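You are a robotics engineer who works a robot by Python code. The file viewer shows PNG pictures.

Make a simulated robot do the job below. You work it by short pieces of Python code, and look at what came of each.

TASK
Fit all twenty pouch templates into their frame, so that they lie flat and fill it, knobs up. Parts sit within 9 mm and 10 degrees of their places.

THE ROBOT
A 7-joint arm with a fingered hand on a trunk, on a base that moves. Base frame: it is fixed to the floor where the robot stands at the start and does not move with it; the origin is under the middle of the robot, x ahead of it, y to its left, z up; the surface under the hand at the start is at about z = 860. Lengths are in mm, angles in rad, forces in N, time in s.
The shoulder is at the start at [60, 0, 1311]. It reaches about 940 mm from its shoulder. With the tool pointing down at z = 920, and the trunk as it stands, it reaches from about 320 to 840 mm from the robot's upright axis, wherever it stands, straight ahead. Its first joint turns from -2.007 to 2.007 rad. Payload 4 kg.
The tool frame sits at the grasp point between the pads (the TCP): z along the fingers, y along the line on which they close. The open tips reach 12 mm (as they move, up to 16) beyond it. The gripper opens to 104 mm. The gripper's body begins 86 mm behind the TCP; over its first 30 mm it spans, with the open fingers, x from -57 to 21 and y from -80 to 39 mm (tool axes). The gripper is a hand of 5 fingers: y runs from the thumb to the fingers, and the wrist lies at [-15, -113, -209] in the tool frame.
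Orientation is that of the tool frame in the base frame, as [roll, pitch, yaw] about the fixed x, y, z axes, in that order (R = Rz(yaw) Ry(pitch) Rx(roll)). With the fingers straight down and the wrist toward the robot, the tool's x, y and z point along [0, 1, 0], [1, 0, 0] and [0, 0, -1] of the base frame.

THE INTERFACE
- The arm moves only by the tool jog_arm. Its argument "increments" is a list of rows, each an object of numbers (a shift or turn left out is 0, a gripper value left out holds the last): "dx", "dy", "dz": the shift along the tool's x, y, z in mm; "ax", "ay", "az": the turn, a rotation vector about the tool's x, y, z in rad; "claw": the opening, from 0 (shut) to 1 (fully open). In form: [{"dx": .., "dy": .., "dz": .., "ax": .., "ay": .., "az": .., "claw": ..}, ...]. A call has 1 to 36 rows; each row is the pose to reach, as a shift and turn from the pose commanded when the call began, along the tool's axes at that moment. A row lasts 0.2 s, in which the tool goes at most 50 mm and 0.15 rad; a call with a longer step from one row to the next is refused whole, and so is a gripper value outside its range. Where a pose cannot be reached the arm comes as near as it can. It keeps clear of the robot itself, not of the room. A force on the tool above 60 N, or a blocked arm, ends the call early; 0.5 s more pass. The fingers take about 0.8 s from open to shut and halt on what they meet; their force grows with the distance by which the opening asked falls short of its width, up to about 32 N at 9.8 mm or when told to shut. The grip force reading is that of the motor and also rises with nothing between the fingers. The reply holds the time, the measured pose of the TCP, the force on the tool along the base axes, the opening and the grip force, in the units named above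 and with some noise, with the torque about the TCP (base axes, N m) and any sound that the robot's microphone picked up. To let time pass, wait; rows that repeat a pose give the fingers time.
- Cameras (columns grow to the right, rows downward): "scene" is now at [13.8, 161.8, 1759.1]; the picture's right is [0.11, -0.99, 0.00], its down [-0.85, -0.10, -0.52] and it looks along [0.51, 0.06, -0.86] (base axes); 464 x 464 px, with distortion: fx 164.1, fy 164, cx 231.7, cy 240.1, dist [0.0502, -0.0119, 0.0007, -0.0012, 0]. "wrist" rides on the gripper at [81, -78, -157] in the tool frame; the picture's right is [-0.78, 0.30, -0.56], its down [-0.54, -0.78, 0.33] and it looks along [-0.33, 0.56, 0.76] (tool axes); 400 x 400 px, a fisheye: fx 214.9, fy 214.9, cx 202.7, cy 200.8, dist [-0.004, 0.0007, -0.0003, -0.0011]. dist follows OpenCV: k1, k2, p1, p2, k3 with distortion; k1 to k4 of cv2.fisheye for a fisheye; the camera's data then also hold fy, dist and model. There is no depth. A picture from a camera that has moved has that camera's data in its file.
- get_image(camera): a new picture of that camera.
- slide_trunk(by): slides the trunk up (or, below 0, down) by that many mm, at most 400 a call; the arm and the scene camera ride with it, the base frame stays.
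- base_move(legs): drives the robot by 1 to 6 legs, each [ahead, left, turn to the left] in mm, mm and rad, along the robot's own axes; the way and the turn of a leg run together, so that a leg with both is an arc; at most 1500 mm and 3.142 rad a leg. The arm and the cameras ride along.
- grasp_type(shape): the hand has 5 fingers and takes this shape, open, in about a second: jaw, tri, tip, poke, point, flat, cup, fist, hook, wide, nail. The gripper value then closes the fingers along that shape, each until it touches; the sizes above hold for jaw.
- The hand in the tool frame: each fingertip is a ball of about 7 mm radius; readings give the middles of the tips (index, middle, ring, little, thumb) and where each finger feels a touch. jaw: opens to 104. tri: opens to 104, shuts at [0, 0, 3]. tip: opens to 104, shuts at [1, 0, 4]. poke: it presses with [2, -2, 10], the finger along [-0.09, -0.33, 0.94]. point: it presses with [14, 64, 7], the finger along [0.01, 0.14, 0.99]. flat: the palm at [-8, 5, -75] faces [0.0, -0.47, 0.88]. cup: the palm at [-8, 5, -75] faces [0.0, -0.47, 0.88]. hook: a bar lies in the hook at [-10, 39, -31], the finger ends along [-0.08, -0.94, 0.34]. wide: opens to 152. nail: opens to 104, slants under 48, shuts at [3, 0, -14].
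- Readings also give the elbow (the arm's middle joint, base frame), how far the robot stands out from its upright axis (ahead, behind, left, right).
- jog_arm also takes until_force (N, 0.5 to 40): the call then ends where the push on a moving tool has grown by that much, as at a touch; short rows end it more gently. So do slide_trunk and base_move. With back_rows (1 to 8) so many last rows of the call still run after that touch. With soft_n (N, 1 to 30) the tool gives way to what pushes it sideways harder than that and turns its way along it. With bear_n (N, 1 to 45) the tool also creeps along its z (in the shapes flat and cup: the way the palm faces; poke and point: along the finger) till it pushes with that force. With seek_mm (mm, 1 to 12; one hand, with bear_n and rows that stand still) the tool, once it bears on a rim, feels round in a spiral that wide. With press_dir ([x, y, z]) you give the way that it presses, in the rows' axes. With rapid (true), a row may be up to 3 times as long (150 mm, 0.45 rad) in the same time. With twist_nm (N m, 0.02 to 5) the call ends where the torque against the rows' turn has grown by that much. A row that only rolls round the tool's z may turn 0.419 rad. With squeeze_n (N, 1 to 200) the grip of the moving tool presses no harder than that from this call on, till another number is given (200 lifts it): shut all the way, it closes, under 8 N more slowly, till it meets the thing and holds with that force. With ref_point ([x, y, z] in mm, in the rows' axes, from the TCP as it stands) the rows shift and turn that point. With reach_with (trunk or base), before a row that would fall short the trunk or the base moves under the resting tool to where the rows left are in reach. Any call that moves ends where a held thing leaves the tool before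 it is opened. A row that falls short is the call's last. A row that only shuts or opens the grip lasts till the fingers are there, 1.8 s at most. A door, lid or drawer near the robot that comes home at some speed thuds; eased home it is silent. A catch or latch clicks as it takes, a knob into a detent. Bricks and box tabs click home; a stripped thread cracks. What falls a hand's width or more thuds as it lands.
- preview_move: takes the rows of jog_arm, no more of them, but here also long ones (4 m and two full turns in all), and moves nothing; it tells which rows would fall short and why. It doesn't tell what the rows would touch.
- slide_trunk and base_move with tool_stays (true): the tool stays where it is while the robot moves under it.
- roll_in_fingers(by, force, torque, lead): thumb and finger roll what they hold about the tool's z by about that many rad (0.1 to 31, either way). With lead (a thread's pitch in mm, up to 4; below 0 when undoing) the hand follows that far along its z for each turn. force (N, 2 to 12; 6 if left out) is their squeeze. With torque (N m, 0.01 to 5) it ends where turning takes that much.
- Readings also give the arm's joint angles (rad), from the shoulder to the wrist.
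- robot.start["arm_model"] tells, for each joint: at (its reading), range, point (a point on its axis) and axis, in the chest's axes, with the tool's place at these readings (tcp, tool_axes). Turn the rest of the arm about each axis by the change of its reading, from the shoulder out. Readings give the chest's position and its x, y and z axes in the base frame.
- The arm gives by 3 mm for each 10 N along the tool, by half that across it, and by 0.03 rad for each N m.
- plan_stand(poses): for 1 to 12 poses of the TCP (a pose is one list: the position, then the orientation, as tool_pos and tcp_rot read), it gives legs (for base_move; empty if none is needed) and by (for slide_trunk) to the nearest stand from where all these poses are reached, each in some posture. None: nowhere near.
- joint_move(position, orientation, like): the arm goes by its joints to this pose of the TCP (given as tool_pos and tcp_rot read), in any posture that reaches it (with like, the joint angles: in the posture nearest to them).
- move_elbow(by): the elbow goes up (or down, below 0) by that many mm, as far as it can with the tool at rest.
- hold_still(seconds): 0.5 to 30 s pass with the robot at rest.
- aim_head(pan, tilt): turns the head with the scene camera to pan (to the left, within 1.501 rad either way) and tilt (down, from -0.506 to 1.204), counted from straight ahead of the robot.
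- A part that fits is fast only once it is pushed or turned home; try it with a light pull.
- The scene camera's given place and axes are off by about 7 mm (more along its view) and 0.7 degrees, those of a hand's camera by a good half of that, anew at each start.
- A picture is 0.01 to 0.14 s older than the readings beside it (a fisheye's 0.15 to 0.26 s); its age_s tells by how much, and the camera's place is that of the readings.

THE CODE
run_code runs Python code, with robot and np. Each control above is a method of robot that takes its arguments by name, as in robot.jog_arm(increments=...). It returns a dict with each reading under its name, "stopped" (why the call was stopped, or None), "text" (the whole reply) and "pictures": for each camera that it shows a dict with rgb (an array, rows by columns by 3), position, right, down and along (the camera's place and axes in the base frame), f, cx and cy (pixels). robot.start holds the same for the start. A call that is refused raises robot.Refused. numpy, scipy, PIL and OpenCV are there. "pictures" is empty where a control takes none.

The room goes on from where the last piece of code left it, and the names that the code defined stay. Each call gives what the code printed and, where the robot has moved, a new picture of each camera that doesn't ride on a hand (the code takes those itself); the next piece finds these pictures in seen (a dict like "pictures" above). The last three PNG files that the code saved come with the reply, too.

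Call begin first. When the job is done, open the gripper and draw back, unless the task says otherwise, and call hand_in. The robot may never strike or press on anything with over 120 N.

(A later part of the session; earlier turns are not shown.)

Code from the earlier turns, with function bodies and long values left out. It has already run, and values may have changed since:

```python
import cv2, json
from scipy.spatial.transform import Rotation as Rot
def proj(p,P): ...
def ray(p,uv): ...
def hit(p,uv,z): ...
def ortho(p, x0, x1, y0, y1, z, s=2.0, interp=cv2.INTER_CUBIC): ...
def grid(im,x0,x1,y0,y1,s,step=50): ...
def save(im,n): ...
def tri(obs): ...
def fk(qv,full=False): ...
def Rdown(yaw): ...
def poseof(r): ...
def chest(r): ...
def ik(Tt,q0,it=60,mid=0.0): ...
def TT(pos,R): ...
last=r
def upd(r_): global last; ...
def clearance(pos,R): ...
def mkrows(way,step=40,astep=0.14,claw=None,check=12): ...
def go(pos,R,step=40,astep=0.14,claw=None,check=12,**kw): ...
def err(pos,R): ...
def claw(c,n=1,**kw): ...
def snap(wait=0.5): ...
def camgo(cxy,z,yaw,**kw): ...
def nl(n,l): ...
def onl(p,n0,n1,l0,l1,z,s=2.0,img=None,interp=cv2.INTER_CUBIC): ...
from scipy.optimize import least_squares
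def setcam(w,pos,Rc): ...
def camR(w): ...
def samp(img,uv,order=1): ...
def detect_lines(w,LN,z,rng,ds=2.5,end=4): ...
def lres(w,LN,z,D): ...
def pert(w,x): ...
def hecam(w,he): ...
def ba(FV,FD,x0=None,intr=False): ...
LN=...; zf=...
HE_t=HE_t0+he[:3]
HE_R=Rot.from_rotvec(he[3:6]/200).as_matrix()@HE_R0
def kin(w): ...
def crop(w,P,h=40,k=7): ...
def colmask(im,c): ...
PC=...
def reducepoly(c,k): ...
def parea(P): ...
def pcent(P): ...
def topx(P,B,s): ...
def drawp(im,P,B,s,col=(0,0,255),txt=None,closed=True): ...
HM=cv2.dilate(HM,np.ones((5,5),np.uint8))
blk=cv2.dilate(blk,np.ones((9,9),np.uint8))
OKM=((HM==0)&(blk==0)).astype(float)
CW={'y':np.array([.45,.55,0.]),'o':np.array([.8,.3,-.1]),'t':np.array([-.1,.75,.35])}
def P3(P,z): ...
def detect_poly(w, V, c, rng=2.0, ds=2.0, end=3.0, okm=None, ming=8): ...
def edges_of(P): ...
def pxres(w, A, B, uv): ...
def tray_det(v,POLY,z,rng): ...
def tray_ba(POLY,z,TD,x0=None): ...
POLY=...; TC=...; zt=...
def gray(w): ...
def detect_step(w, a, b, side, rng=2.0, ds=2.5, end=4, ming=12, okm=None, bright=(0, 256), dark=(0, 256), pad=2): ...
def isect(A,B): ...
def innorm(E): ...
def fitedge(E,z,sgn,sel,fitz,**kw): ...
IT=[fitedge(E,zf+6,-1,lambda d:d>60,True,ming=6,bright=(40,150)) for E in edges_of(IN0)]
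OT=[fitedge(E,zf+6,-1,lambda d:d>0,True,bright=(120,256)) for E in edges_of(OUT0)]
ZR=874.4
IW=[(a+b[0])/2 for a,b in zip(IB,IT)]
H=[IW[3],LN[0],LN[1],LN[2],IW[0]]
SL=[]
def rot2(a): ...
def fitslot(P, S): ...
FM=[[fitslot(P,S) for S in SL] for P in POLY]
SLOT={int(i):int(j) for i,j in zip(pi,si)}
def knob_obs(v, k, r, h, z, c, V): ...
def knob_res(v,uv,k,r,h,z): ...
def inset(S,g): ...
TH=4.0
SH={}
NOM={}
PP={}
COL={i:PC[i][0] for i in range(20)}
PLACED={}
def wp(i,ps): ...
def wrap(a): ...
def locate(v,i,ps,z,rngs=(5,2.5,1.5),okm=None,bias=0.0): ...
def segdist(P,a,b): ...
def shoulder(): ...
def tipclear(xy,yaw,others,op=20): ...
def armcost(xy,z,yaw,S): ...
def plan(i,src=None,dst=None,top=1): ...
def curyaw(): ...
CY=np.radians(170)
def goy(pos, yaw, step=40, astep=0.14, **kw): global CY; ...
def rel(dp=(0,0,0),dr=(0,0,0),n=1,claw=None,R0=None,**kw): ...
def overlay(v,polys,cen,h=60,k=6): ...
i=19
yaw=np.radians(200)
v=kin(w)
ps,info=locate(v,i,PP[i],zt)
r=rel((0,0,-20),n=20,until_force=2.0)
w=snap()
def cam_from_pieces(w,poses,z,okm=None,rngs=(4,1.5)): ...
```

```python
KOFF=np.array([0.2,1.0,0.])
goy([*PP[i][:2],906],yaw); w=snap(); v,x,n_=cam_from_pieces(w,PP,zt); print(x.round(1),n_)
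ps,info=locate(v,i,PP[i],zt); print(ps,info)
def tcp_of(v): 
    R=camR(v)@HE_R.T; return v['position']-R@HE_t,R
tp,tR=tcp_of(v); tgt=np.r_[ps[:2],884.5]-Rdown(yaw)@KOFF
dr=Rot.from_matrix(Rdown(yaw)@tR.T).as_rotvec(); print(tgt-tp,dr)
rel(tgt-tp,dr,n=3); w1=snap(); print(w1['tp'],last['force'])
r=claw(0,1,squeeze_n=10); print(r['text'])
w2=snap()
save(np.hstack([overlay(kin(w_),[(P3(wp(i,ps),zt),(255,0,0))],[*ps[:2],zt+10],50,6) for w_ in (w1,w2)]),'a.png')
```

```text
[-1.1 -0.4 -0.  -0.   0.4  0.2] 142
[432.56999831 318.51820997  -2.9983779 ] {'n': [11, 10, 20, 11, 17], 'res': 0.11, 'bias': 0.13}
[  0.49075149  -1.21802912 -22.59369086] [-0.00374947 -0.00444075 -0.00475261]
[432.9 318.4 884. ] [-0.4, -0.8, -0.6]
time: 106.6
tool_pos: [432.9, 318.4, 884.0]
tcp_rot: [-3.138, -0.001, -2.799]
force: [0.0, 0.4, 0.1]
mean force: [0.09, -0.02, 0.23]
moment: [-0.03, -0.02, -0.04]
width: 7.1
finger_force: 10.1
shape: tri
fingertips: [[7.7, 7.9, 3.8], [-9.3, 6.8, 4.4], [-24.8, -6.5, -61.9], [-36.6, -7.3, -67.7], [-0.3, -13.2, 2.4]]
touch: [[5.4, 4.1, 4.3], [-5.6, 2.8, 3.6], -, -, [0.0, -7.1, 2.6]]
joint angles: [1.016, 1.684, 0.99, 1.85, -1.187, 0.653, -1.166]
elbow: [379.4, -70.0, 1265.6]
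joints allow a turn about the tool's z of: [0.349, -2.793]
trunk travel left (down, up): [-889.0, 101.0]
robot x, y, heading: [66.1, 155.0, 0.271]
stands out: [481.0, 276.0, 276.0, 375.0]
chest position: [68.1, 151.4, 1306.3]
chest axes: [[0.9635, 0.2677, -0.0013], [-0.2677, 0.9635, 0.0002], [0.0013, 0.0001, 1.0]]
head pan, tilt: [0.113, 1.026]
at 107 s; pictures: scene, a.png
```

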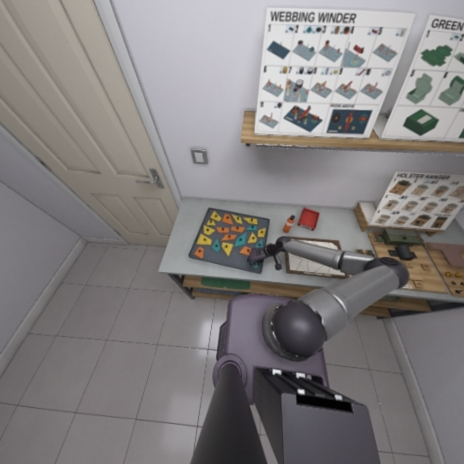

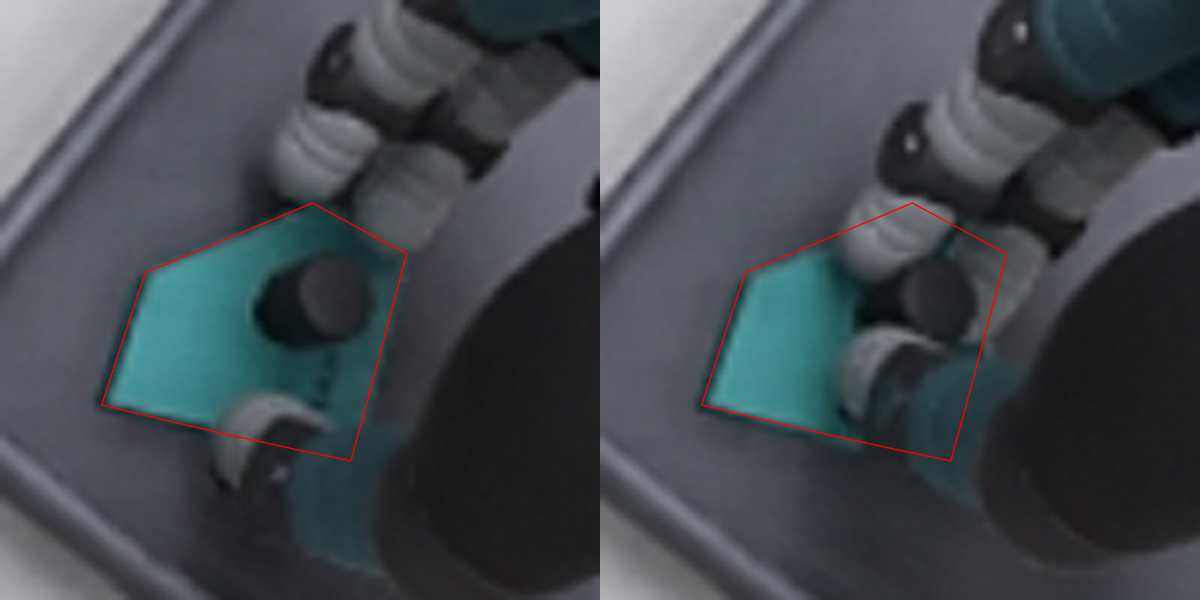

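```python
WG=w2
rel((0,0,8),n=2); w3=snap(); rel((0,0,55),n=3)
print(last['width'],last['finger_force'],last['fingertips'])
def preview(way):
    rows=mkrows(way,150,0.5); r_=robot.preview_move(increments=rows[:36]); return r_['text']
p0=poseof(last)[0]; p1=np.r_[NOM[i][:2],930]
print(preview([(p0+(p1-p0)*k/6,Rdown(np.radians(200-188*k/6))) for k in range(1,7)]))
save(np.hstack([overlay(kin(w_),[],w_['tp']-[0,0,5],50,6) for w_ in (w2,w3)]),'a.png')
```

```text
6.8 9.5 [[7.7, 7.9, 3.8], [-9.3, 6.8, 4.4], [-25.1, -5.2, -65.2], [-36.7, -6.2, -69.9], [-0.3, -13.2, 2.4]]
would fall short: row 12 (row 12: joint 4 at its end (1 is at the shoulder); short by 26.0 mm and 3.613 rad; another posture of the arm reaches the last pose; with reach_with the robot looks for a place from which the rows are in reach)
fingertips at the last pose, as now bent (base frame): [[744.0, -102.0, 926.0], [727.0, -105.0, 926.0], [708.0, -96.0, 995.0], [697.0, -98.0, 1000.0], [731.0, -83.0, 928.0]]
at 110 s; pictures: scene, a.png
```

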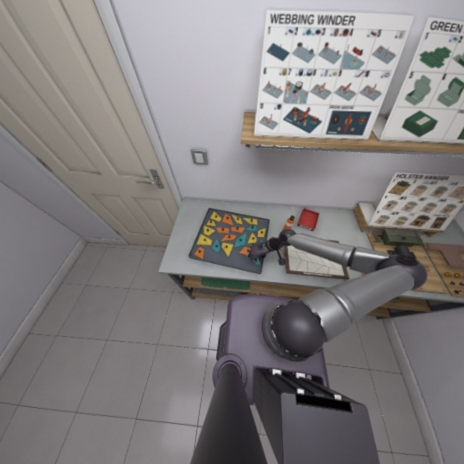

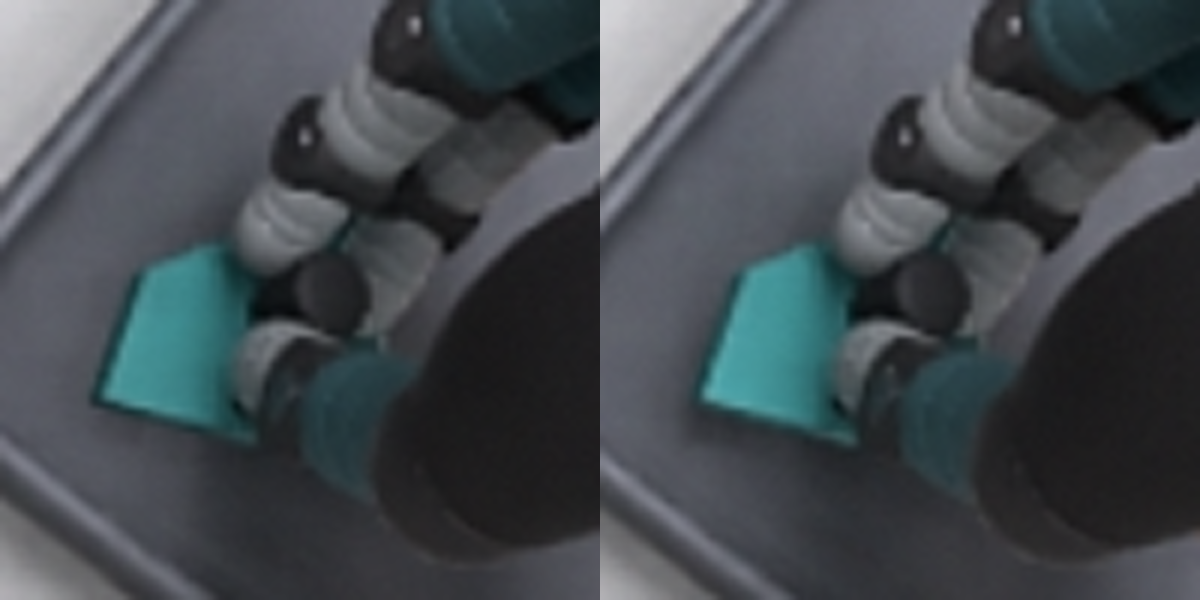

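```python
def goy(pos,yaw,step=35,astep=0.12,claw=None,check=10,**kw):
    global CY
    pos=np.array(pos,float); y0=curyaw(); p0=poseof(last)[0]
    n=int(max(1,np.ceil(abs(yaw-y0)/1.8),np.ceil(np.linalg.norm(pos-p0)/(step*30))))
    for t in np.linspace(0,1,25):
        c=clearance(p0+(pos-p0)*t,Rdown(y0+(yaw-y0)*t))
        if c<check: raise Exception(f'clearance {c:.0f} at t={t:.2f}')
    for k in range(1,n+1):
        pk=p0+(pos-p0)*k/n; yk=y0+(yaw-y0)*k/n
        r_=upd(robot.jog_arm(increments=mkrows([(pk,Rdown(yk))],step,astep,claw,check),**kw)); CY=yk; CY=curyaw()
        e=err(pk,yk)
        if r_['stopped'] or np.linalg.norm(e[0])>10 or np.linalg.norm(e[1])>0.06:
            raise Exception('move fell short '+str(e)+r_['text'])
        if r_['elbow'][2]<1180: print('low elbow',r_['elbow']); upd(robot.move_elbow(by=150))
    return r_
goy([*nl(560,-120),950],np.radians(70)); print(last['elbow'],last['joint angles'])
w4=snap()
goy([*nl(670,-282),915],np.radians(12)); print(last['elbow'],last['joint angles'])
w5=snap()
save(cv2.resize(w4['rgb'][140:320,130:310],None,fx=6,fy=6,interpolation=cv2.INTER_CUBIC),'a.png')
save(cv2.resize(w5['rgb'],None,fx=2.5,fy=2.5,interpolation=cv2.INTER_CUBIC),'b.png')
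```

```text
[396.7, 66.1, 1506.6] [0.634, 0.984, 0.054, 1.991, 0.099, -0.485, -0.094]
[459.7, 254.9, 1261.4] [0.021, 1.712, -1.192, 1.052, 0.984, 0.667, 0.874]
at 118 s; pictures: scene, a.png, b.png
```

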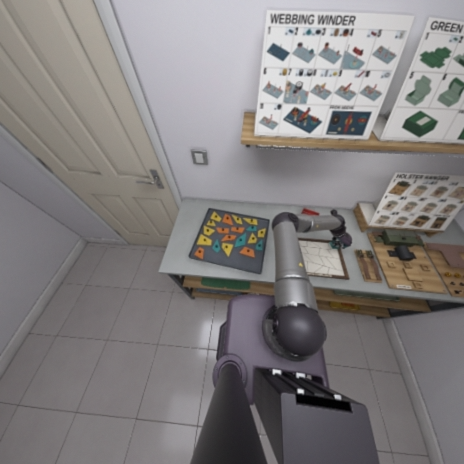

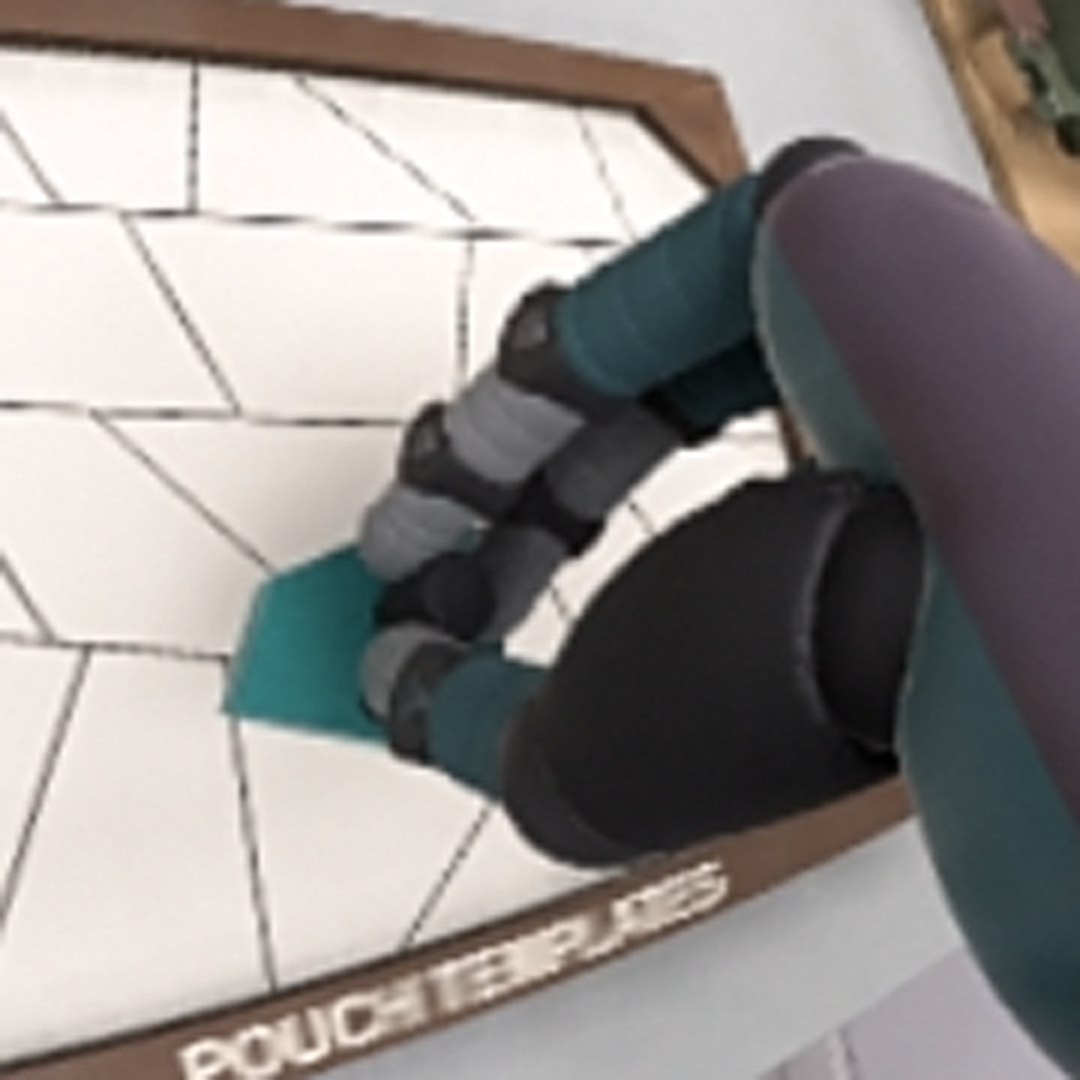

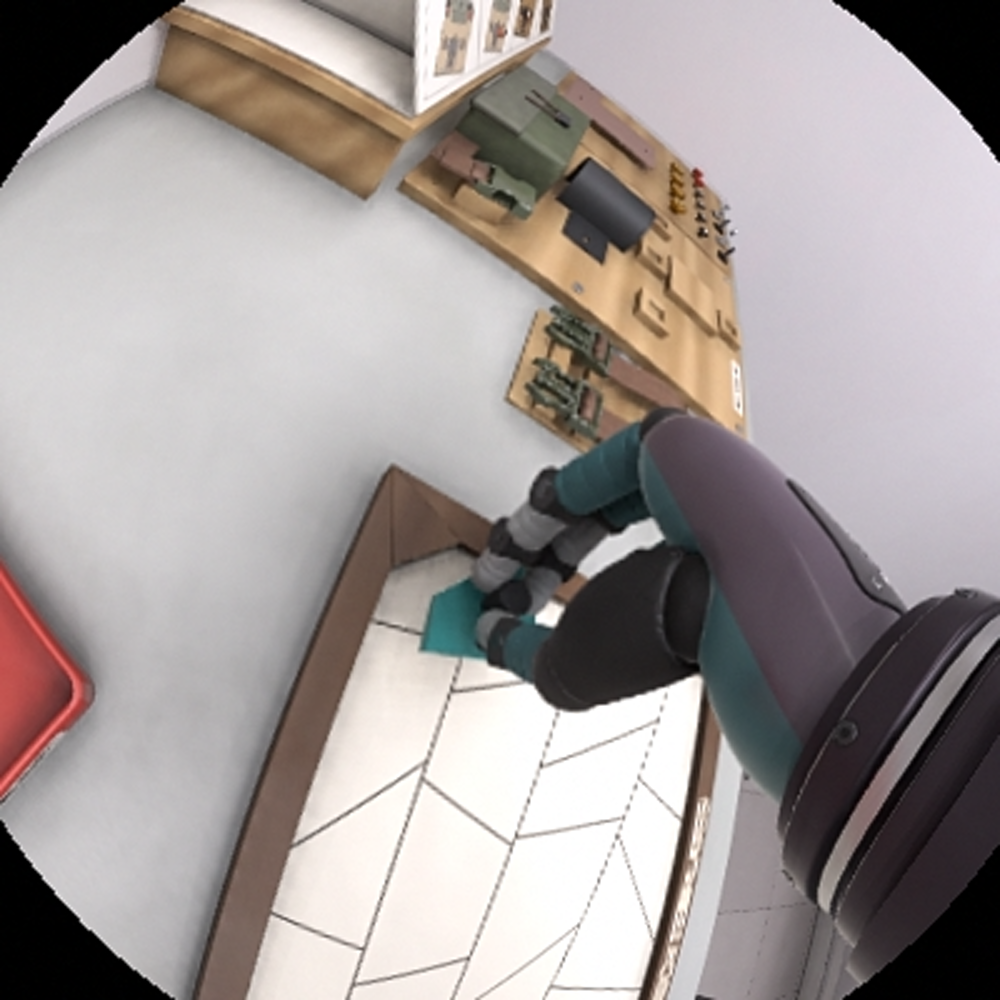

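```python
hp2=(np.array([(355,530),(395,480),(400,430),(440,398),(497,368),(505,310),(550,278),(580,282),(755,172),(800,135),(860,145),(1080,260),(1080,1080),(1020,1050),(950,960),(900,780),(600,870),(540,855),(500,805),(385,750),(358,690),(362,645),(378,610),(385,585),(360,560)])+.5)/6-.5+[130,140]
HM2=np.zeros((400,400),np.uint8); cv2.fillPoly(HM2,[np.round(hp2).astype(np.int32)],1)
HM2[:,260:]|=HM[:,260:]; HM2=cv2.dilate(HM2,np.ones((3,3),np.uint8))
OKH=((HM2==0)&(blk==0)).astype(float)
OKB=OKH*OKM
def prism_mask(v,V3,dil=2):
    m=np.zeros((400,400),np.uint8)
    pts=np.vstack([a+np.linspace(0,1,5)[:,None]*(b-a) for a,b in zip(V3,np.roll(V3,-1,0))])
    uv=np.vstack([proj(v,pts),proj(v,pts-[0,0,TH])]); cv2.fillConvexPoly(m,cv2.convexHull(np.round(uv).astype(np.int32)),1)
    return cv2.dilate(m,np.ones((2*dil+1,)*2,np.uint8)) if dil else m
def knob_mask(v,xy,z,dil=1):
    m=np.zeros((400,400),np.uint8); th=np.linspace(0,6.28,12); c=xy+7.5*np.stack([np.cos(th),np.sin(th)],1)
    uv=np.vstack([proj(v,P3(c,z)),proj(v,P3(c,z+19))]); cv2.fillConvexPoly(m,cv2.convexHull(np.round(uv).astype(np.int32)),1)
    return cv2.dilate(m,np.ones((2*dil+1,)*2,np.uint8))
ITP=np.array([isect(IT[k-1][0],IT[k][0]) for k in range(5)]); OTP=np.array([isect(OT[k-1][0],OT[k][0]) for k in range(4)])
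LSEG=[]
for k in range(3): LSEG.append([isect(LN[k],IW[4]),isect(LN[k],IW[1])])
for r_ in range(4):
    for k in range(4): LSEG.append([isect(LN[3+4*r_+k],H[r_]),isect(LN[3+4*r_+k],H[r_+1])])
LSEG=np.array(LSEG)
def detect_ridge(w,a,b,rng,okm,ds=2.5,end=4):
    g=gray(w); L=np.linalg.norm(b-a); ss=np.arange(end,L-end+.01,ds); off=np.arange(-rng-2.5,rng+2.51,0.25)
    Pp=a+ss[:,None]*(b-a)/L; uv=proj(w,Pp); t=proj(w,Pp+(b-a)/L*.5)-uv; t/=np.linalg.norm(t,axis=1,keepdims=True); nn=np.stack([-t[:,1],t[:,0]],1)
    S=uv[:,None,None,:]+off[None,:,None,None]*nn[:,None,None,:]+np.array([-1,0,1])[None,None,:,None]*t[:,None,None,:]
    pr=samp(g,S).mean(-1); ok=samp(okm,S[:,:,1]).min(1)>.99; out=[]
    for k in np.where(ok)[0]:
        y=pr[k]; i=10+np.argmin(y[10:-10]); lo,hi=y[i-10:i-7].mean(),y[i+8:i+11].mean(); bg=(lo+hi)/2
        if min(lo,hi)<120 or abs(lo-hi)>14 or bg-y[i]<14: continue
        d=np.maximum(bg-y[i-8:i+9]-0.25*(bg-y[i]),0); out.append(uv[k]+(d*off[i-8:i+9]).sum()/d.sum()*nn[k])
    return np.array(out).reshape(-1,2)
def kview(w,x):
    v0=kin(w); Rr=Rot.from_rotvec(x[3:6]/200).as_matrix(); return setcam(v0,w['tp']+Rr@(v0['position']-w['tp'])+x[:3],Rr@camR(v0))
def locate_frame(w,held=None,okm=None,x0=None,usepieces=True,skip=(),verbose=False):
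    # held: (i,Tcam) pose of the held piece in the camera frame
    okm=(OKH if held else OKM) if okm is None else okm
    x=np.zeros(6) if x0 is None else x0; gray(w)
    for rng in (3.0,1.5,1.0):
        v=kview(w,x); ok=okm.copy(); pm=np.zeros((400,400),np.uint8)
        if held: ok*=1-prism_mask(v,held_verts(v,*held),2)
        for j,ps in PLACED.items():
            ok*=1-knob_mask(v,ps[:2],zf+TH); pm|=prism_mask(v,P3(wp(j,ps),zf+TH),1)
        A=[];B_=[];U=[];K=[]
        def add(a,b,d,kind):
            if len(d)>=3: A.append(np.tile(a,(len(d),1)));B_.append(np.tile(b,(len(d),1)));U.append(d);K.append(np.full(len(d),kind))
        for E in LSEG: a,b=P3(E,zf); add(a,b,detect_ridge(v,a,b,rng,ok*(1-pm)),0)
        for E,(_,z_) in zip(edges_of(OTP),OT):
            n_=innorm(E)
            if (v['position'][:2]-E[0])@n_>-5: a,b=P3(E,z_); add(a,b,detect_step(v,a,b,-n_,rng,okm=ok,bright=(100,256),dark=(0,150),ming=15),1)
        if rng<2:
            for E,(_,z_) in zip(edges_of(ITP),IT):
                n_=innorm(E)
                if (v['position'][:2]-E[0])@n_>60: a,b=P3(E,z_); add(a,b,detect_step(v,a,b,-n_,rng,okm=ok,bright=(35,150),ming=6),2)
        if usepieces:
            for j,ps in PLACED.items():
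                if j in skip or np.linalg.norm(v['position'][:2]-ps[:2])>260: continue
                V=P3(wp(j,ps),zf+TH); D=detect_poly(v,V,COL[j],rng,okm=ok,ds=3,ming=14)
                for e in range(len(V)): add(V[e],V[(e+1)%len(V)],D[D[:,0]==e,1:3],3)
        A,B_,U=map(np.vstack,(A,B_,U)); K=np.concatenate(K); sg=np.array([.35,.5,.7,1.0])[K]
        f=least_squares(lambda x:np.r_[pxres(kview(w,x),A,B_,U)/sg,x*[1,1,1,2,2,2]],x,loss='cauchy'); x=f.x
    res=f.fun[:-6]*sg; cov=np.linalg.inv(f.jac.T@f.jac)
    info=dict(x=x.round(1).tolist(),n=np.bincount(K,minlength=4).tolist(),res=[round(float(np.median(abs(res[K==k]))),2) if (K==k).any() else None for k in range(4)],sd=np.sqrt(np.diag(cov))[:3].round(2).tolist())
    v=kview(w,x); v['U']=U; v['x']=x; return v,info
def camT(v): return TT(v['position'],camR(v))
def held_T(v,Tc): return camT(v)@Tc
def held_verts(v,i,Tc): T=held_T(v,Tc); return P3(SH[i],0)@T[:3,:3].T+T[:3,3]
def Tps(ps,z): return TT([ps[0],ps[1],z],Rot.from_rotvec([0,0,ps[2]]).as_matrix())
def psT(T): return np.array([T[0,3],T[1,3],np.arctan2(T[1,0],T[0,0])])
vg,x,n_=cam_from_pieces(WG,{j:PP[j] for j in PP if j!=i},zt,OKH); print(x.round(1),n_)
psg,info=locate(vg,i,ps,zt,okm=OKH,rngs=(3,1.5)); print(psg,info)
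TCH=np.linalg.inv(camT(vg))@Tps(psg,zt)
print('in tool',(TT(HE_t,HE_R)@TCH).round(3))
for w_ in (w4,w5):
    v,info=locate_frame(w_,(i,TCH)); print(info); T=held_T(v,TCH); print(psT(T)-NOM[i],T[2,3]-zf-TH,T[:2,2])
def show(v,held=None,h=55,k=6,extra=[]):
    pl=[(P3(ITP,ZR),(0,255,0))]+[(P3(wp(j,p_),zf+TH),(0,0,255)) for j,p_ in PLACED.items()]+extra
    if held: V=held_verts(v,*held); pl+=[(V,(255,0,0)),(V-[0,0,TH],(255,0,255))]
    return overlay(v,pl,tcp_of(v)[0]-[0,0,14],h,k)
save(np.hstack([overlay(vg,[(held_verts(vg,i,TCH),(255,0,0))],vg['tp']-[0,0,14],55,6),show(v,(i,TCH))]),'a.png')
```

```text
[-0.  -0.1 -1.  -0.1  0.4  0. ] 89
[433.53856199 318.32758723  -3.01971314] {'n': [0, 0, 6, 11, 11], 'res': 0.06, 'bias': 0.16}
in tool [[ 9.7600e-01  2.1900e-01  3.0000e-03 -6.9100e-01]
 [ 2.1900e-01 -9.7600e-01 -3.0000e-03 -1.6700e-01]
 [ 2.0000e-03  4.0000e-03 -1.0000e+00  1.4207e+01]
 [ 0.0000e+00  0.0000e+00  0.0000e+00  1.0000e+00]]
{'x': [1.5, -0.3, -0.6, 0.5, -0.4, -0.1], 'n': [382, 339, 119, 0], 'res': [0.11, 0.09, 0.09, None], 'sd': [0.11, 0.1, 0.11]}
[-162.86870774  130.63255426    0.99286868] 62.71255029329893 [-5.99496783e-03 -3.25359680e-05]
{'x': [-0.4, 0.6, 0.9, -0.1, -0.5, -0.2], 'n': [340, 30, 34, 0], 'res': [0.03, 0.06, 0.37, None], 'sd': [0.08, 0.12, 0.17]}
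[-1.42554419e+01  6.65445593e+00 -7.88471485e-03] 28.189969781856803 [-0.00094247  0.00687073]
at 118 s; pictures: a.png
```

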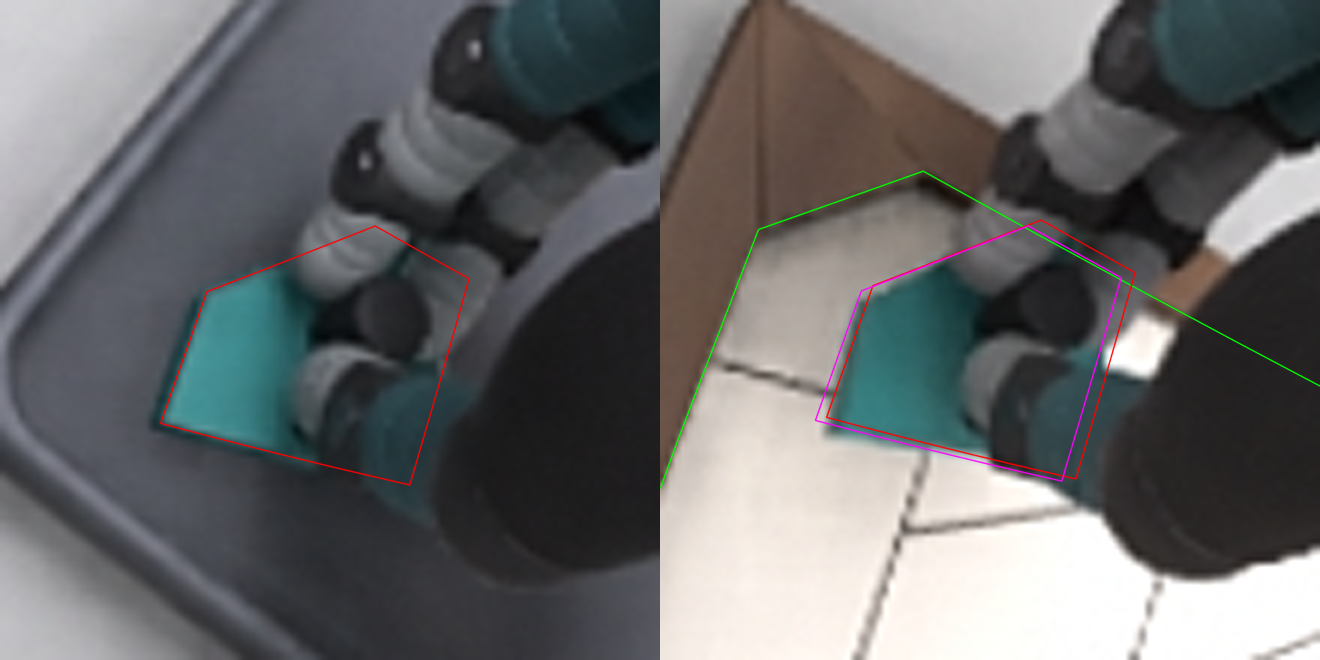

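```python
w6=snap(2.0); print(last['text'])
for w_ in (w2,w3,w4,w5,w6): print(w_['tips'][[0,1,4]].tolist(),w_['width'])
def fixcrop(w,polys=[],h=32,k=9):
    v=setcam(w,np.zeros(3),np.eye(3)); return overlay(v,polys,ray(v,np.array([193.,243.]))*190,h,k)
Vc=P3(SH[i],0)@TCH[:3,:3].T+TCH[:3,3]
ims=[fixcrop(w_,[(Vc,(255,0,0))]) for w_ in (w2,w3,w4,w6)]
save(np.vstack([np.hstack(ims[:2]),np.hstack(ims[2:])]),'a.png')
```

```text
time: 120.2
tool_pos: [720.8, -90.6, 913.7]
tcp_rot: [3.139, -0.002, 0.214]
force: [-0.2, -1.0, -0.8]
mean force: [-0.2, -0.12, -0.15]
moment: [0.02, 0.03, 0.01]
width: 6.8
finger_force: 9.1
shape: tri
fingertips: [[7.8, 7.8, 4.0], [-8.7, 7.2, 4.4], [-24.1, -4.5, -65.7], [-36.7, -6.2, -69.9], [0.0, -12.2, 1.9]]
touch: [[5.0, 4.1, 4.2], [-6.4, 4.7, 4.1], -, -, [-1.2, -6.3, 2.8]]
joint angles: [0.021, 1.712, -1.192, 1.054, 0.984, 0.663, 0.873]
elbow: [459.7, 254.9, 1261.4]
trunk travel left (down, up): [-889.0, 101.0]
robot x, y, heading: [66.1, 155.0, 0.271]
stands out: [618.0, 276.0, 276.0, 456.0]
chest position: [68.6, 152.0, 1311.5]
chest axes: [[0.9635, 0.2677, -0.0021], [-0.2677, 0.9635, 0.0001], [0.0021, 0.0005, 1.0]]
head pan, tilt: [0.113, 1.026]
[[7.7, 7.9, 3.8], [-9.3, 6.8, 4.4], [-0.3, -13.2, 2.4]] 6.9
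[[7.7, 7.9, 3.8], [-9.3, 6.8, 4.4], [-0.3, -13.2, 2.4]] 6.9
[[7.7, 7.9, 3.8], [-10.5, 7.7, 4.1], [-0.2, -12.3, 1.7]] 6.5
[[9.8, 7.3, 3.9], [-8.6, 6.5, 2.6], [-0.9, -12.5, 1.4]] 6.9
[[7.8, 7.8, 4.0], [-8.7, 7.2, 4.4], [0.0, -12.2, 1.9]] 6.8
at 120 s; pictures: scene, a.png
```

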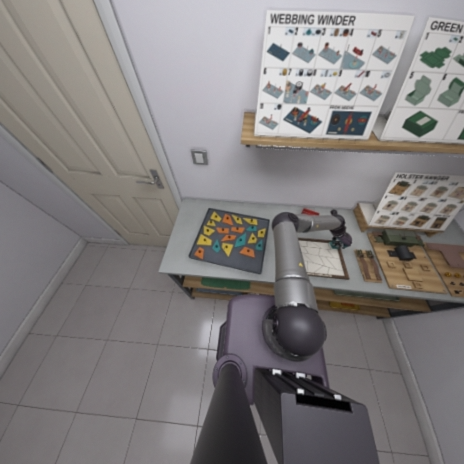

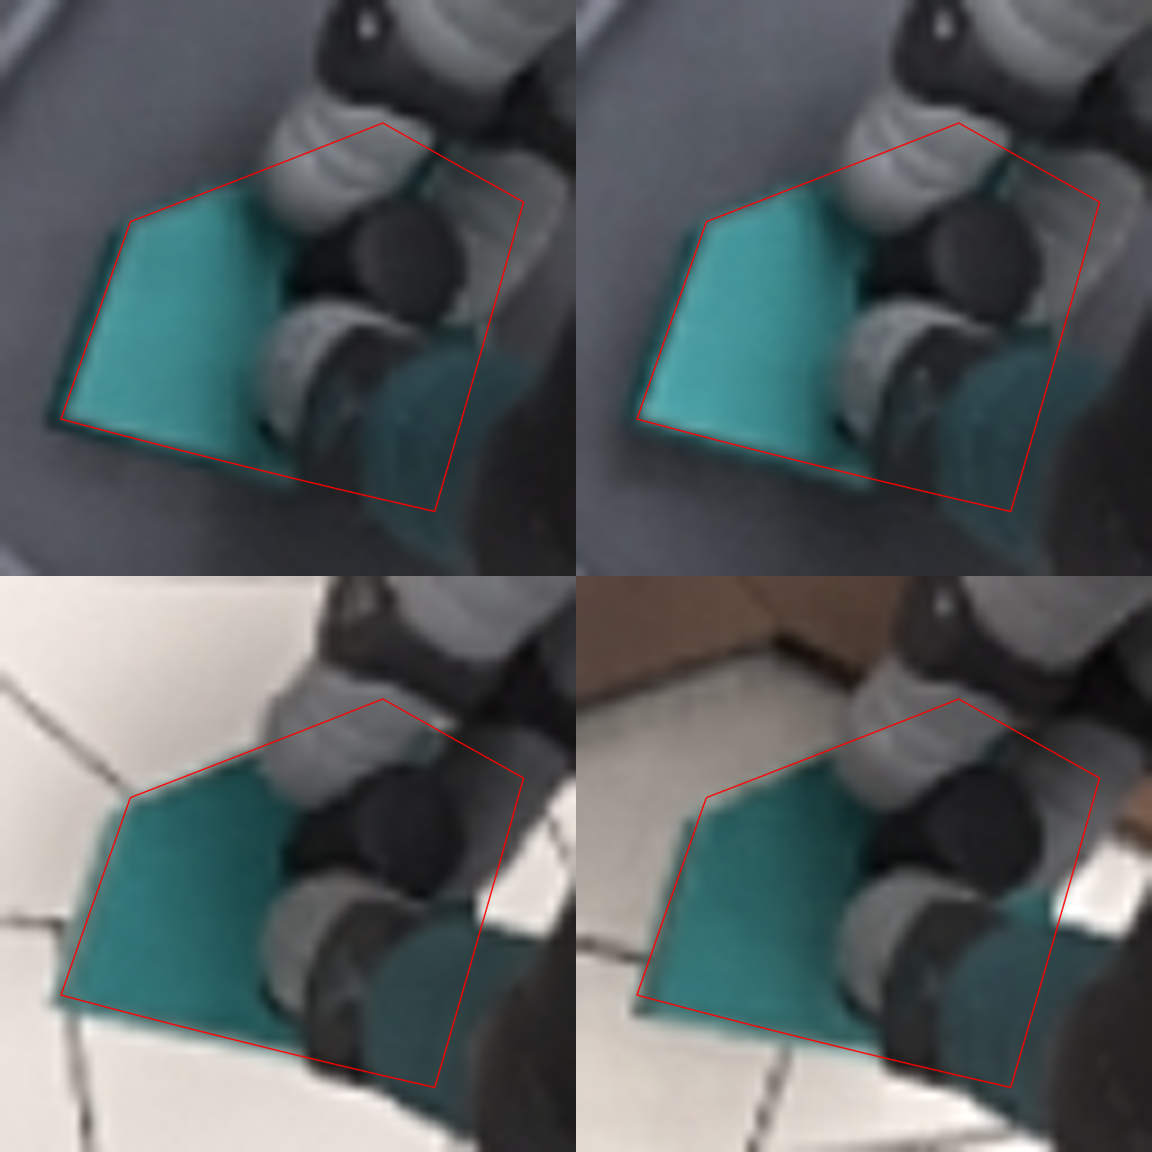

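```python
from scipy.special import ndtr
_yy,_xx=np.mgrid[0:400,0:400]; PIX=np.stack([_xx,_yy],-1).astype(float)
def huecheck(rgb,c):
    h=cv2.cvtColor(np.clip(rgb,0,255).astype(np.uint8).reshape(1,1,3),cv2.COLOR_RGB2HSV)[0,0]
    lo,hi={'y':(18,35),'o':(3,18),'t':(76,100)}[c]; return lo<=h[0]<=hi and h[1]>50 and h[2]>45
def detect_sil(v,V,Vb,c,okm,rng=2.0,chunk=6.0,sig=0.6,end=2.5):
    # V top vertices, Vb bottom vertices (3D). returns rows: edge, is_bottom, u, v, sd
    out=[]; cen=proj(v,V.mean(0)); img=v['rgb'].astype(float); ss=np.arange(-rng,rng+.01,.1); al=np.array([.25,.4,.55,.7,.85,1.,1.15])
    u0,v0=np.round(cen).astype(int); sl=(slice(max(v0-90,0),v0+90),slice(max(u0-90,0),u0+90)); px=PIX[sl].reshape(-1,2); col=img[sl].reshape(-1,3); okk=okm[sl].ravel()
    for e in range(len(V)):
        e2=(e+1)%len(V); L=np.linalg.norm(V[e2]-V[e]); n=max(1,int(round((L-2*end)/chunk))); br=np.linspace(end,L-end,n+1)/L
        for t0,t1 in zip(br[:-1],br[1:]):
            T_=proj(v,V[e]+np.array([[t0],[t1]])*(V[e2]-V[e])); Bm=proj(v,Vb[e]+np.array([[t0],[t1]])*(Vb[e2]-Vb[e]))
            t=T_[1]-T_[0]; ln=np.linalg.norm(t); t/=ln; nn=np.array([-t[1],t[0]]); nn*=np.sign((T_[0]-cen)@nn)
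            wd=(Bm.mean(0)-T_.mean(0))@nn; bot=wd>0; o=Bm.mean(0) if bot else T_.mean(0); wd=max(wd,0)
            d=(px-o)@nn; a=(px-o)@t; m=(abs(a)<=ln/2+.3)&(d>-wd-rng-1.5)&(d<rng+1.5)
            if m.sum()<12 or okk[m].mean()<.85: continue
            m&=okk>.5; dd=d[m]; Y=col[m]
            Fs=ndtr((ss[:,None]-dd)/sig); Ft=ndtr((ss[:,None]-wd-dd)/sig)
            b1=Ft[:,None,:]+al[None,:,None]*(Fs-Ft)[:,None,:]; b2=np.broadcast_to((1-Fs)[:,None,:],b1.shape)
            a11=(b1*b1).sum(-1)+1e-6;a12=(b1*b2).sum(-1);a22=(b2*b2).sum(-1)+1e-6; y1=b1@Y;y2=b2@Y; det=(a11*a22-a12**2)[...,None]
            c1=(a22[...,None]*y1-a12[...,None]*y2)/det; c2=(a11[...,None]*y2-a12[...,None]*y1)/det
            sse=(Y*Y).sum()-(c1*y1+c2*y2).sum(-1); k,j=np.unravel_index(np.argmin(sse),sse.shape)
            if k in (0,len(ss)-1) or not huecheck(c1[k,j],c): continue
            s2=max(sse[k,j]/len(dd),12); pl=np.exp(-(sse.min(1)-sse[k,j])/(2*s2*1.5)); mu=(pl*ss).sum()/pl.sum(); sd=np.sqrt((pl*(ss-mu)**2).sum()/pl.sum()+.12**2)
            out.append([e,bot,*(o+mu*nn),sd])
    return np.array(out).reshape(-1,5)
def fit_held(w,i,Tc0,Tprior=None,okm=None,rngs=(3,1.5,1.5),sp=(.8,.8,.4,1.5,1.5,10)):
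    okm=OKH if okm is None else okm; Tprior=Tc0 if Tprior is None else Tprior
    v=setcam(w,np.zeros(3),np.eye(3)); S3=P3(SH[i],0); kc=np.array([0,0,11.5])
    def mk(x):
        R=Rot.from_rotvec(np.radians([x[3],x[4],0])).as_matrix()@Rot.from_rotvec(np.radians([0,0,x[5]])).as_matrix()
        return Tprior@TT(kc-R@kc+x[:3],R)
    Dl=np.linalg.inv(Tprior)@Tc0; rv=np.degrees(Rot.from_matrix(Dl[:3,:3]).as_rotvec()); x=np.r_[Dl[:3,3]-kc+Dl[:3,:3]@kc,rv]
    def verts(x): T=mk(x); return S3@T[:3,:3].T+T[:3,3],(S3-[0,0,TH])@T[:3,:3].T+T[:3,3]
    for rng in rngs:
        D=detect_sil(v,*verts(x),COL[i],okm,rng)
        if len(D)<3: return Tc0,dict(n=len(D),fail=True)
        e=D[:,0].astype(int); e2=(e+1)%len(S3); b=D[:,1:2]>.5
        def fun(x):
            V,Vb=verts(x); return np.r_[pxres(v,np.where(b,Vb[e],V[e]),np.where(b,Vb[e2],V[e2]),D[:,2:4])/D[:,4],x/sp]
        f=least_squares(fun,x,loss='soft_l1'); x=f.x
    sd=np.sqrt(np.diag(np.linalg.inv(f.jac.T@f.jac)))
    return mk(x),dict(x=x.round(1).tolist(),n=np.bincount(e,minlength=len(S3)).tolist(),res=round(float(np.median(abs(f.fun[:-6]*D[:,4]))),2),sd=sd.round(2).tolist())
Tc=TCH; ims=[]
for w_ in (w2,w3,w4,w5,w6):
    Tc,info=fit_held(w_,i,Tc,TCH); print(info)
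    Vc=P3(SH[i],0)@Tc[:3,:3].T+Tc[:3,3]; ims.append(fixcrop(w_,[(Vc,(255,0,0)),(Vc-TH*Tc[:3,2],(255,0,255))]))
save(np.vstack([np.hstack(ims[:2]),np.hstack([ims[2],ims[4]])]),'a.png')
```

```text
{'x': [0.0, 0.0, -0.0, -0.0, -0.0, 0.0], 'n': [0, 0, 2, 3, 4], 'res': 0.06, 'sd': [0.29, 0.25, 0.39, 1.37, 1.44, 0.77]}
{'x': [-0.0, -0.0, 0.0, -0.0, 0.0, 0.0], 'n': [0, 0, 2, 3, 4], 'res': 0.16, 'sd': [0.31, 0.28, 0.39, 1.43, 1.44, 0.91]}
{'x': [-0.0, 0.0, 0.0, 0.0, 0.0, 0.0], 'n': [0, 0, 2, 3, 4], 'res': 0.19, 'sd': [0.34, 0.31, 0.39, 1.44, 1.43, 1.34]}
{'x': [-0.0, 0.0, 0.0, 0.0, 0.0, 0.0], 'n': [0, 0, 2, 3, 4], 'res': 0.85, 'sd': [0.63, 0.55, 0.39, 1.47, 1.48, 3.68]}
{'x': [-0.0, 0.0, 0.0, 0.0, 0.0, 0.0], 'n': [0, 0, 2, 3, 4], 'res': 0.56, 'sd': [0.63, 0.5, 0.39, 1.46, 1.47, 3.09]}
at 120 s; pictures: a.png
```

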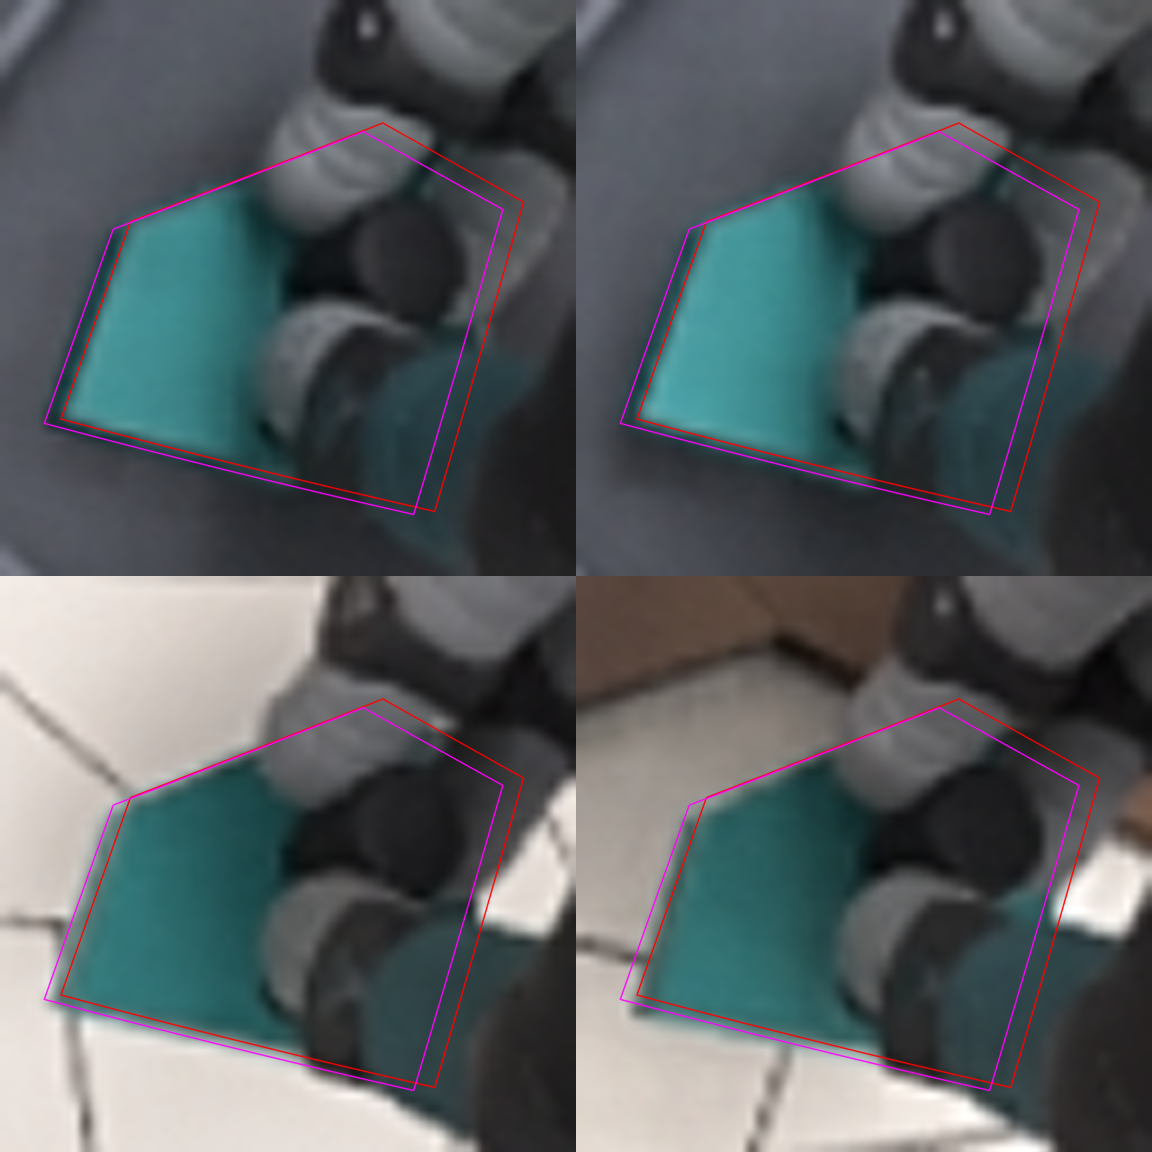

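```python
import scipy.optimize as _so
def least_squares(fun,x0,**kw):
    x0=np.array(x0,float); f=_so.least_squares(lambda d:fun(x0+d),np.zeros_like(x0),**kw); f.x=f.x+x0; return f
Tc=TCH; ims=[]
for w_ in (w2,w3,w4,w5,w6):
    Tc,info=fit_held(w_,i,Tc,TCH); print(info)
    Vc=P3(SH[i],0)@Tc[:3,:3].T+Tc[:3,3]; ims.append(fixcrop(w_,[(Vc,(255,0,0)),(Vc-TH*Tc[:3,2],(255,0,255))]))
save(np.vstack([np.hstack(ims[:2]),np.hstack([ims[2],ims[4]])]),'a.png')
```

```text
{'x': [-0.2, 0.1, -0.1, -0.2, 0.3, -0.6], 'n': [0, 0, 2, 3, 4], 'res': 0.03, 'sd': [0.29, 0.25, 0.4, 1.35, 1.48, 0.71]}
{'x': [-0.2, -0.0, -0.1, 0.1, 0.2, -0.5], 'n': [0, 0, 2, 3, 4], 'res': 0.1, 'sd': [0.33, 0.27, 0.4, 1.43, 1.47, 0.92]}
{'x': [-0.1, 0.1, -0.2, -3.8, 0.2, 2.3], 'n': [0, 0, 2, 3, 4], 'res': 0.1, 'sd': [0.3, 0.45, 0.44, 2.47, 1.45, 0.83]}
{'x': [0.9, -0.6, -0.1, -0.2, 4.8, 4.2], 'n': [0, 0, 2, 3, 4], 'res': 0.12, 'sd': [0.7, 0.34, 0.43, 1.45, 2.85, 0.75]}
{'x': [-0.3, -0.2, -0.1, -0.8, 0.4, 2.5], 'n': [0, 0, 2, 3, 3], 'res': 0.15, 'sd': [0.32, 0.3, 0.41, 1.68, 1.53, 0.84]}
at 120 s; pictures: a.png
```

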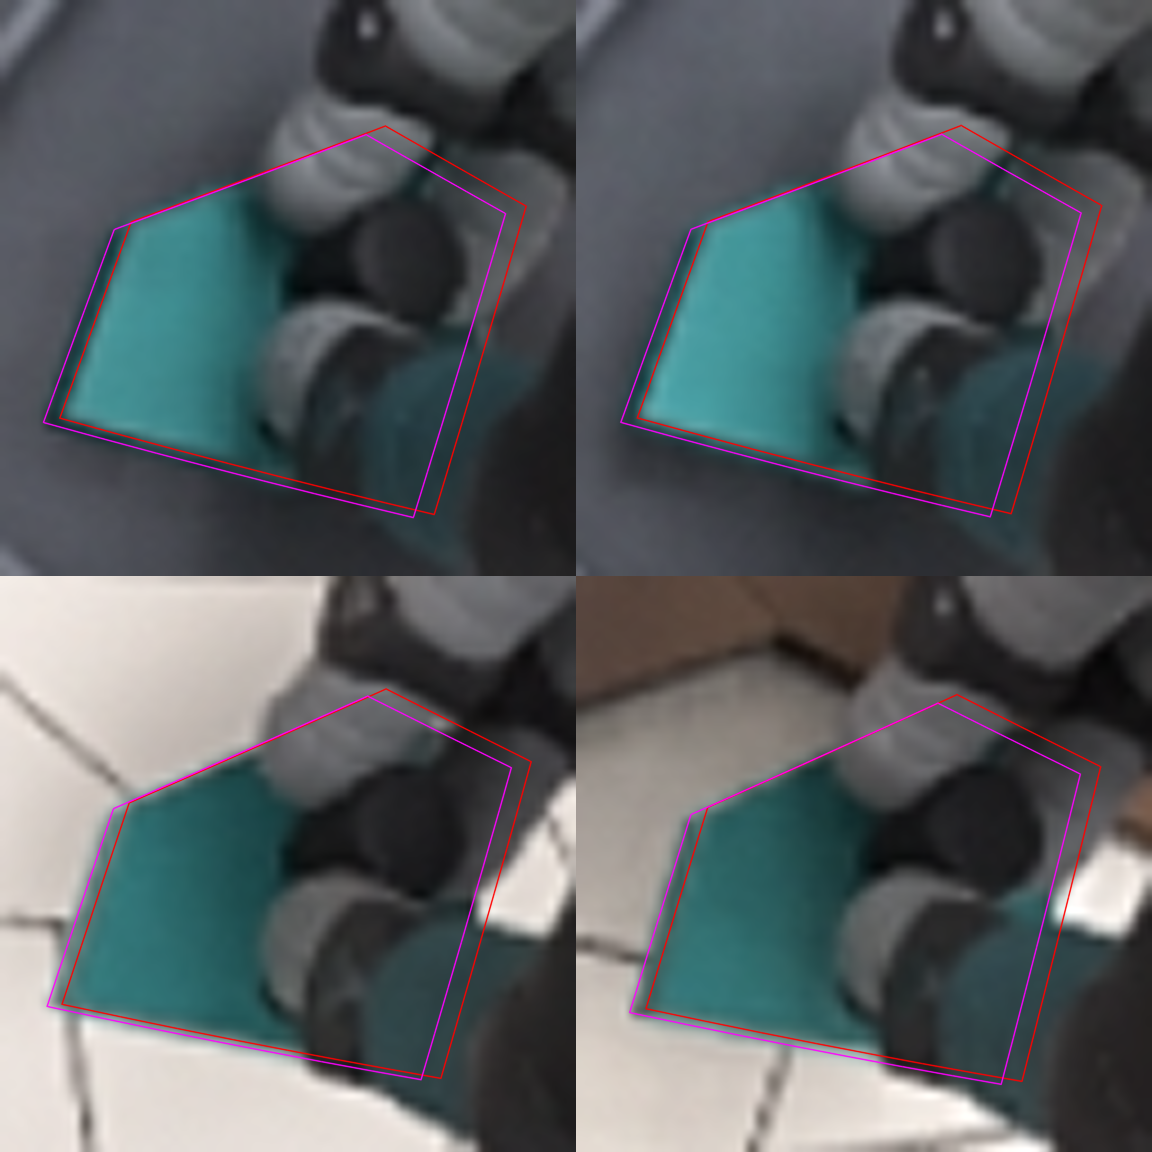

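```python
def insets(gam):
    res={}
    for j in range(20):
        rr=[]
        for v in TC:
            dist=np.linalg.norm(v['position'][:2]-PP[j][:2])
            if dist>170 or v['position'][2]>1130: continue
            v=dict(v); v['g'+COL[j]]=(255*(v['rgb']/255.)**gam)@CW[COL[j]]; v['m'+COL[j]]=colmask(v['rgb'],COL[j]).astype(float)
            D=detect_poly(v,P3(wp(j,PP[j]),zt),COL[j],1.5,ming=5)
            e=D[:,0].astype(int)
            if len(D)<20 or np.bincount(e,minlength=len(SH[j])).min()<4: continue
            Hh=hit(v,D[:,1:3],zt)[:,:2]
            def fun(x):
                E=edges_of(wp(j,x)); t=E[:,1]-E[:,0]; t/=np.linalg.norm(t,axis=1,keepdims=True); d=Hh-E[e,0]
                return d[:,1]*t[e,0]-d[:,0]*t[e,1]-x[3]
            f=least_squares(fun,np.r_[PP[j],0],loss='soft_l1',f_scale=.3); rr.append(f.x[3]+.65)
        if rr: res.setdefault(COL[j],[]).append((j,round(float(np.mean(rr)),2)))
    return res
for g in (1,2.2):
    print(g)
    for c,l_ in insets(g).items(): print(c,np.mean([a[1] for a in l_]).round(2),l_)
```

```text
1
y 0.55 [(0, 0.59), (2, 0.41), (4, 0.56), (8, 0.57), (9, 0.52), (12, 0.52), (14, 0.63), (16, 0.6)]
o 0.64 [(1, 0.55), (5, 0.68), (6, 0.77), (10, 0.6), (17, 0.5), (18, 0.77)]
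t 0.79 [(7, 0.72), (11, 0.66), (13, 0.77), (15, 0.87), (19, 0.95)]
2.2
y 0.77 [(0, 0.85), (2, 0.67), (4, 0.79), (8, 0.78), (9, 0.75), (12, 0.73), (14, 0.83), (16, 0.8)]
o 0.88 [(1, 0.83), (5, 0.93), (6, 1.0), (10, 0.8), (17, 0.73), (18, 0.97)]
t 0.95 [(7, 0.86), (11, 0.8), (13, 0.96), (15, 1.03), (19, 1.12)]
at 120 s; pictures: none, as the robot has not moved
```

```python
def lin(rgb): return 255*(rgb/255.)**2.2
def prep(v):
    L=lin(v['rgb'])
    for c in 'yot': v['g'+c]=L@CW[c]; v['m'+c]=colmask(v['rgb'],c).astype(float)
    return v
def ekind(E):
    for k,W in enumerate(IW):
        if abs((E-W[0])@innorm(W)).max()<.05: return k+1
    return 0
EK={j:np.array([ekind(E) for E in edges_of(SL[SLOT[j]])]) for j in range(20)}
obs=[]
for j in range(20):
    for v in TC:
        if np.linalg.norm(v['position'][:2]-PP[j][:2])>150 or v['position'][2]>1130: continue
        v=prep(v); D=detect_poly(v,P3(wp(j,PP[j]),zt),COL[j],1.5,ming=5); e=D[:,0].astype(int)
        if len(D)<20 or np.bincount(e,minlength=len(SH[j])).min()<4: continue
        obs.append((j,e,hit(v,D[:,1:3],zt)[:,:2]))
def fun(x):
    o=[]
    for k,(j,e,Hh) in enumerate(obs):
        ps_=PP[j]+x[7+3*k:10+3*k]*[1,1,.02]; E=edges_of(wp(j,ps_)*1); t=E[:,1]-E[:,0]; t/=np.linalg.norm(t,axis=1,keepdims=True); d=(Hh-ps_[:2])*(1+x[6]/100)+ps_[:2]-E[e,0]
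        o.append(d[:,1]*t[e,0]-d[:,0]*t[e,1]-x[EK[j][e]])
    return np.r_[np.concatenate(o),x[6]*3]
f=least_squares(fun,np.zeros(7+3*len(obs)),loss='soft_l1',f_scale=.3); print(len(obs),(f.x[:6]+.65).round(2),f.x[6],np.median(abs(f.fun)))
GI=f.x[:6]+.65
```

```text
43 [0.83 1.41 1.29 1.64 1.23 0.95] -0.24482636853049491 0.07412469436730751
at 120 s; pictures: none, as the robot has not moved
```

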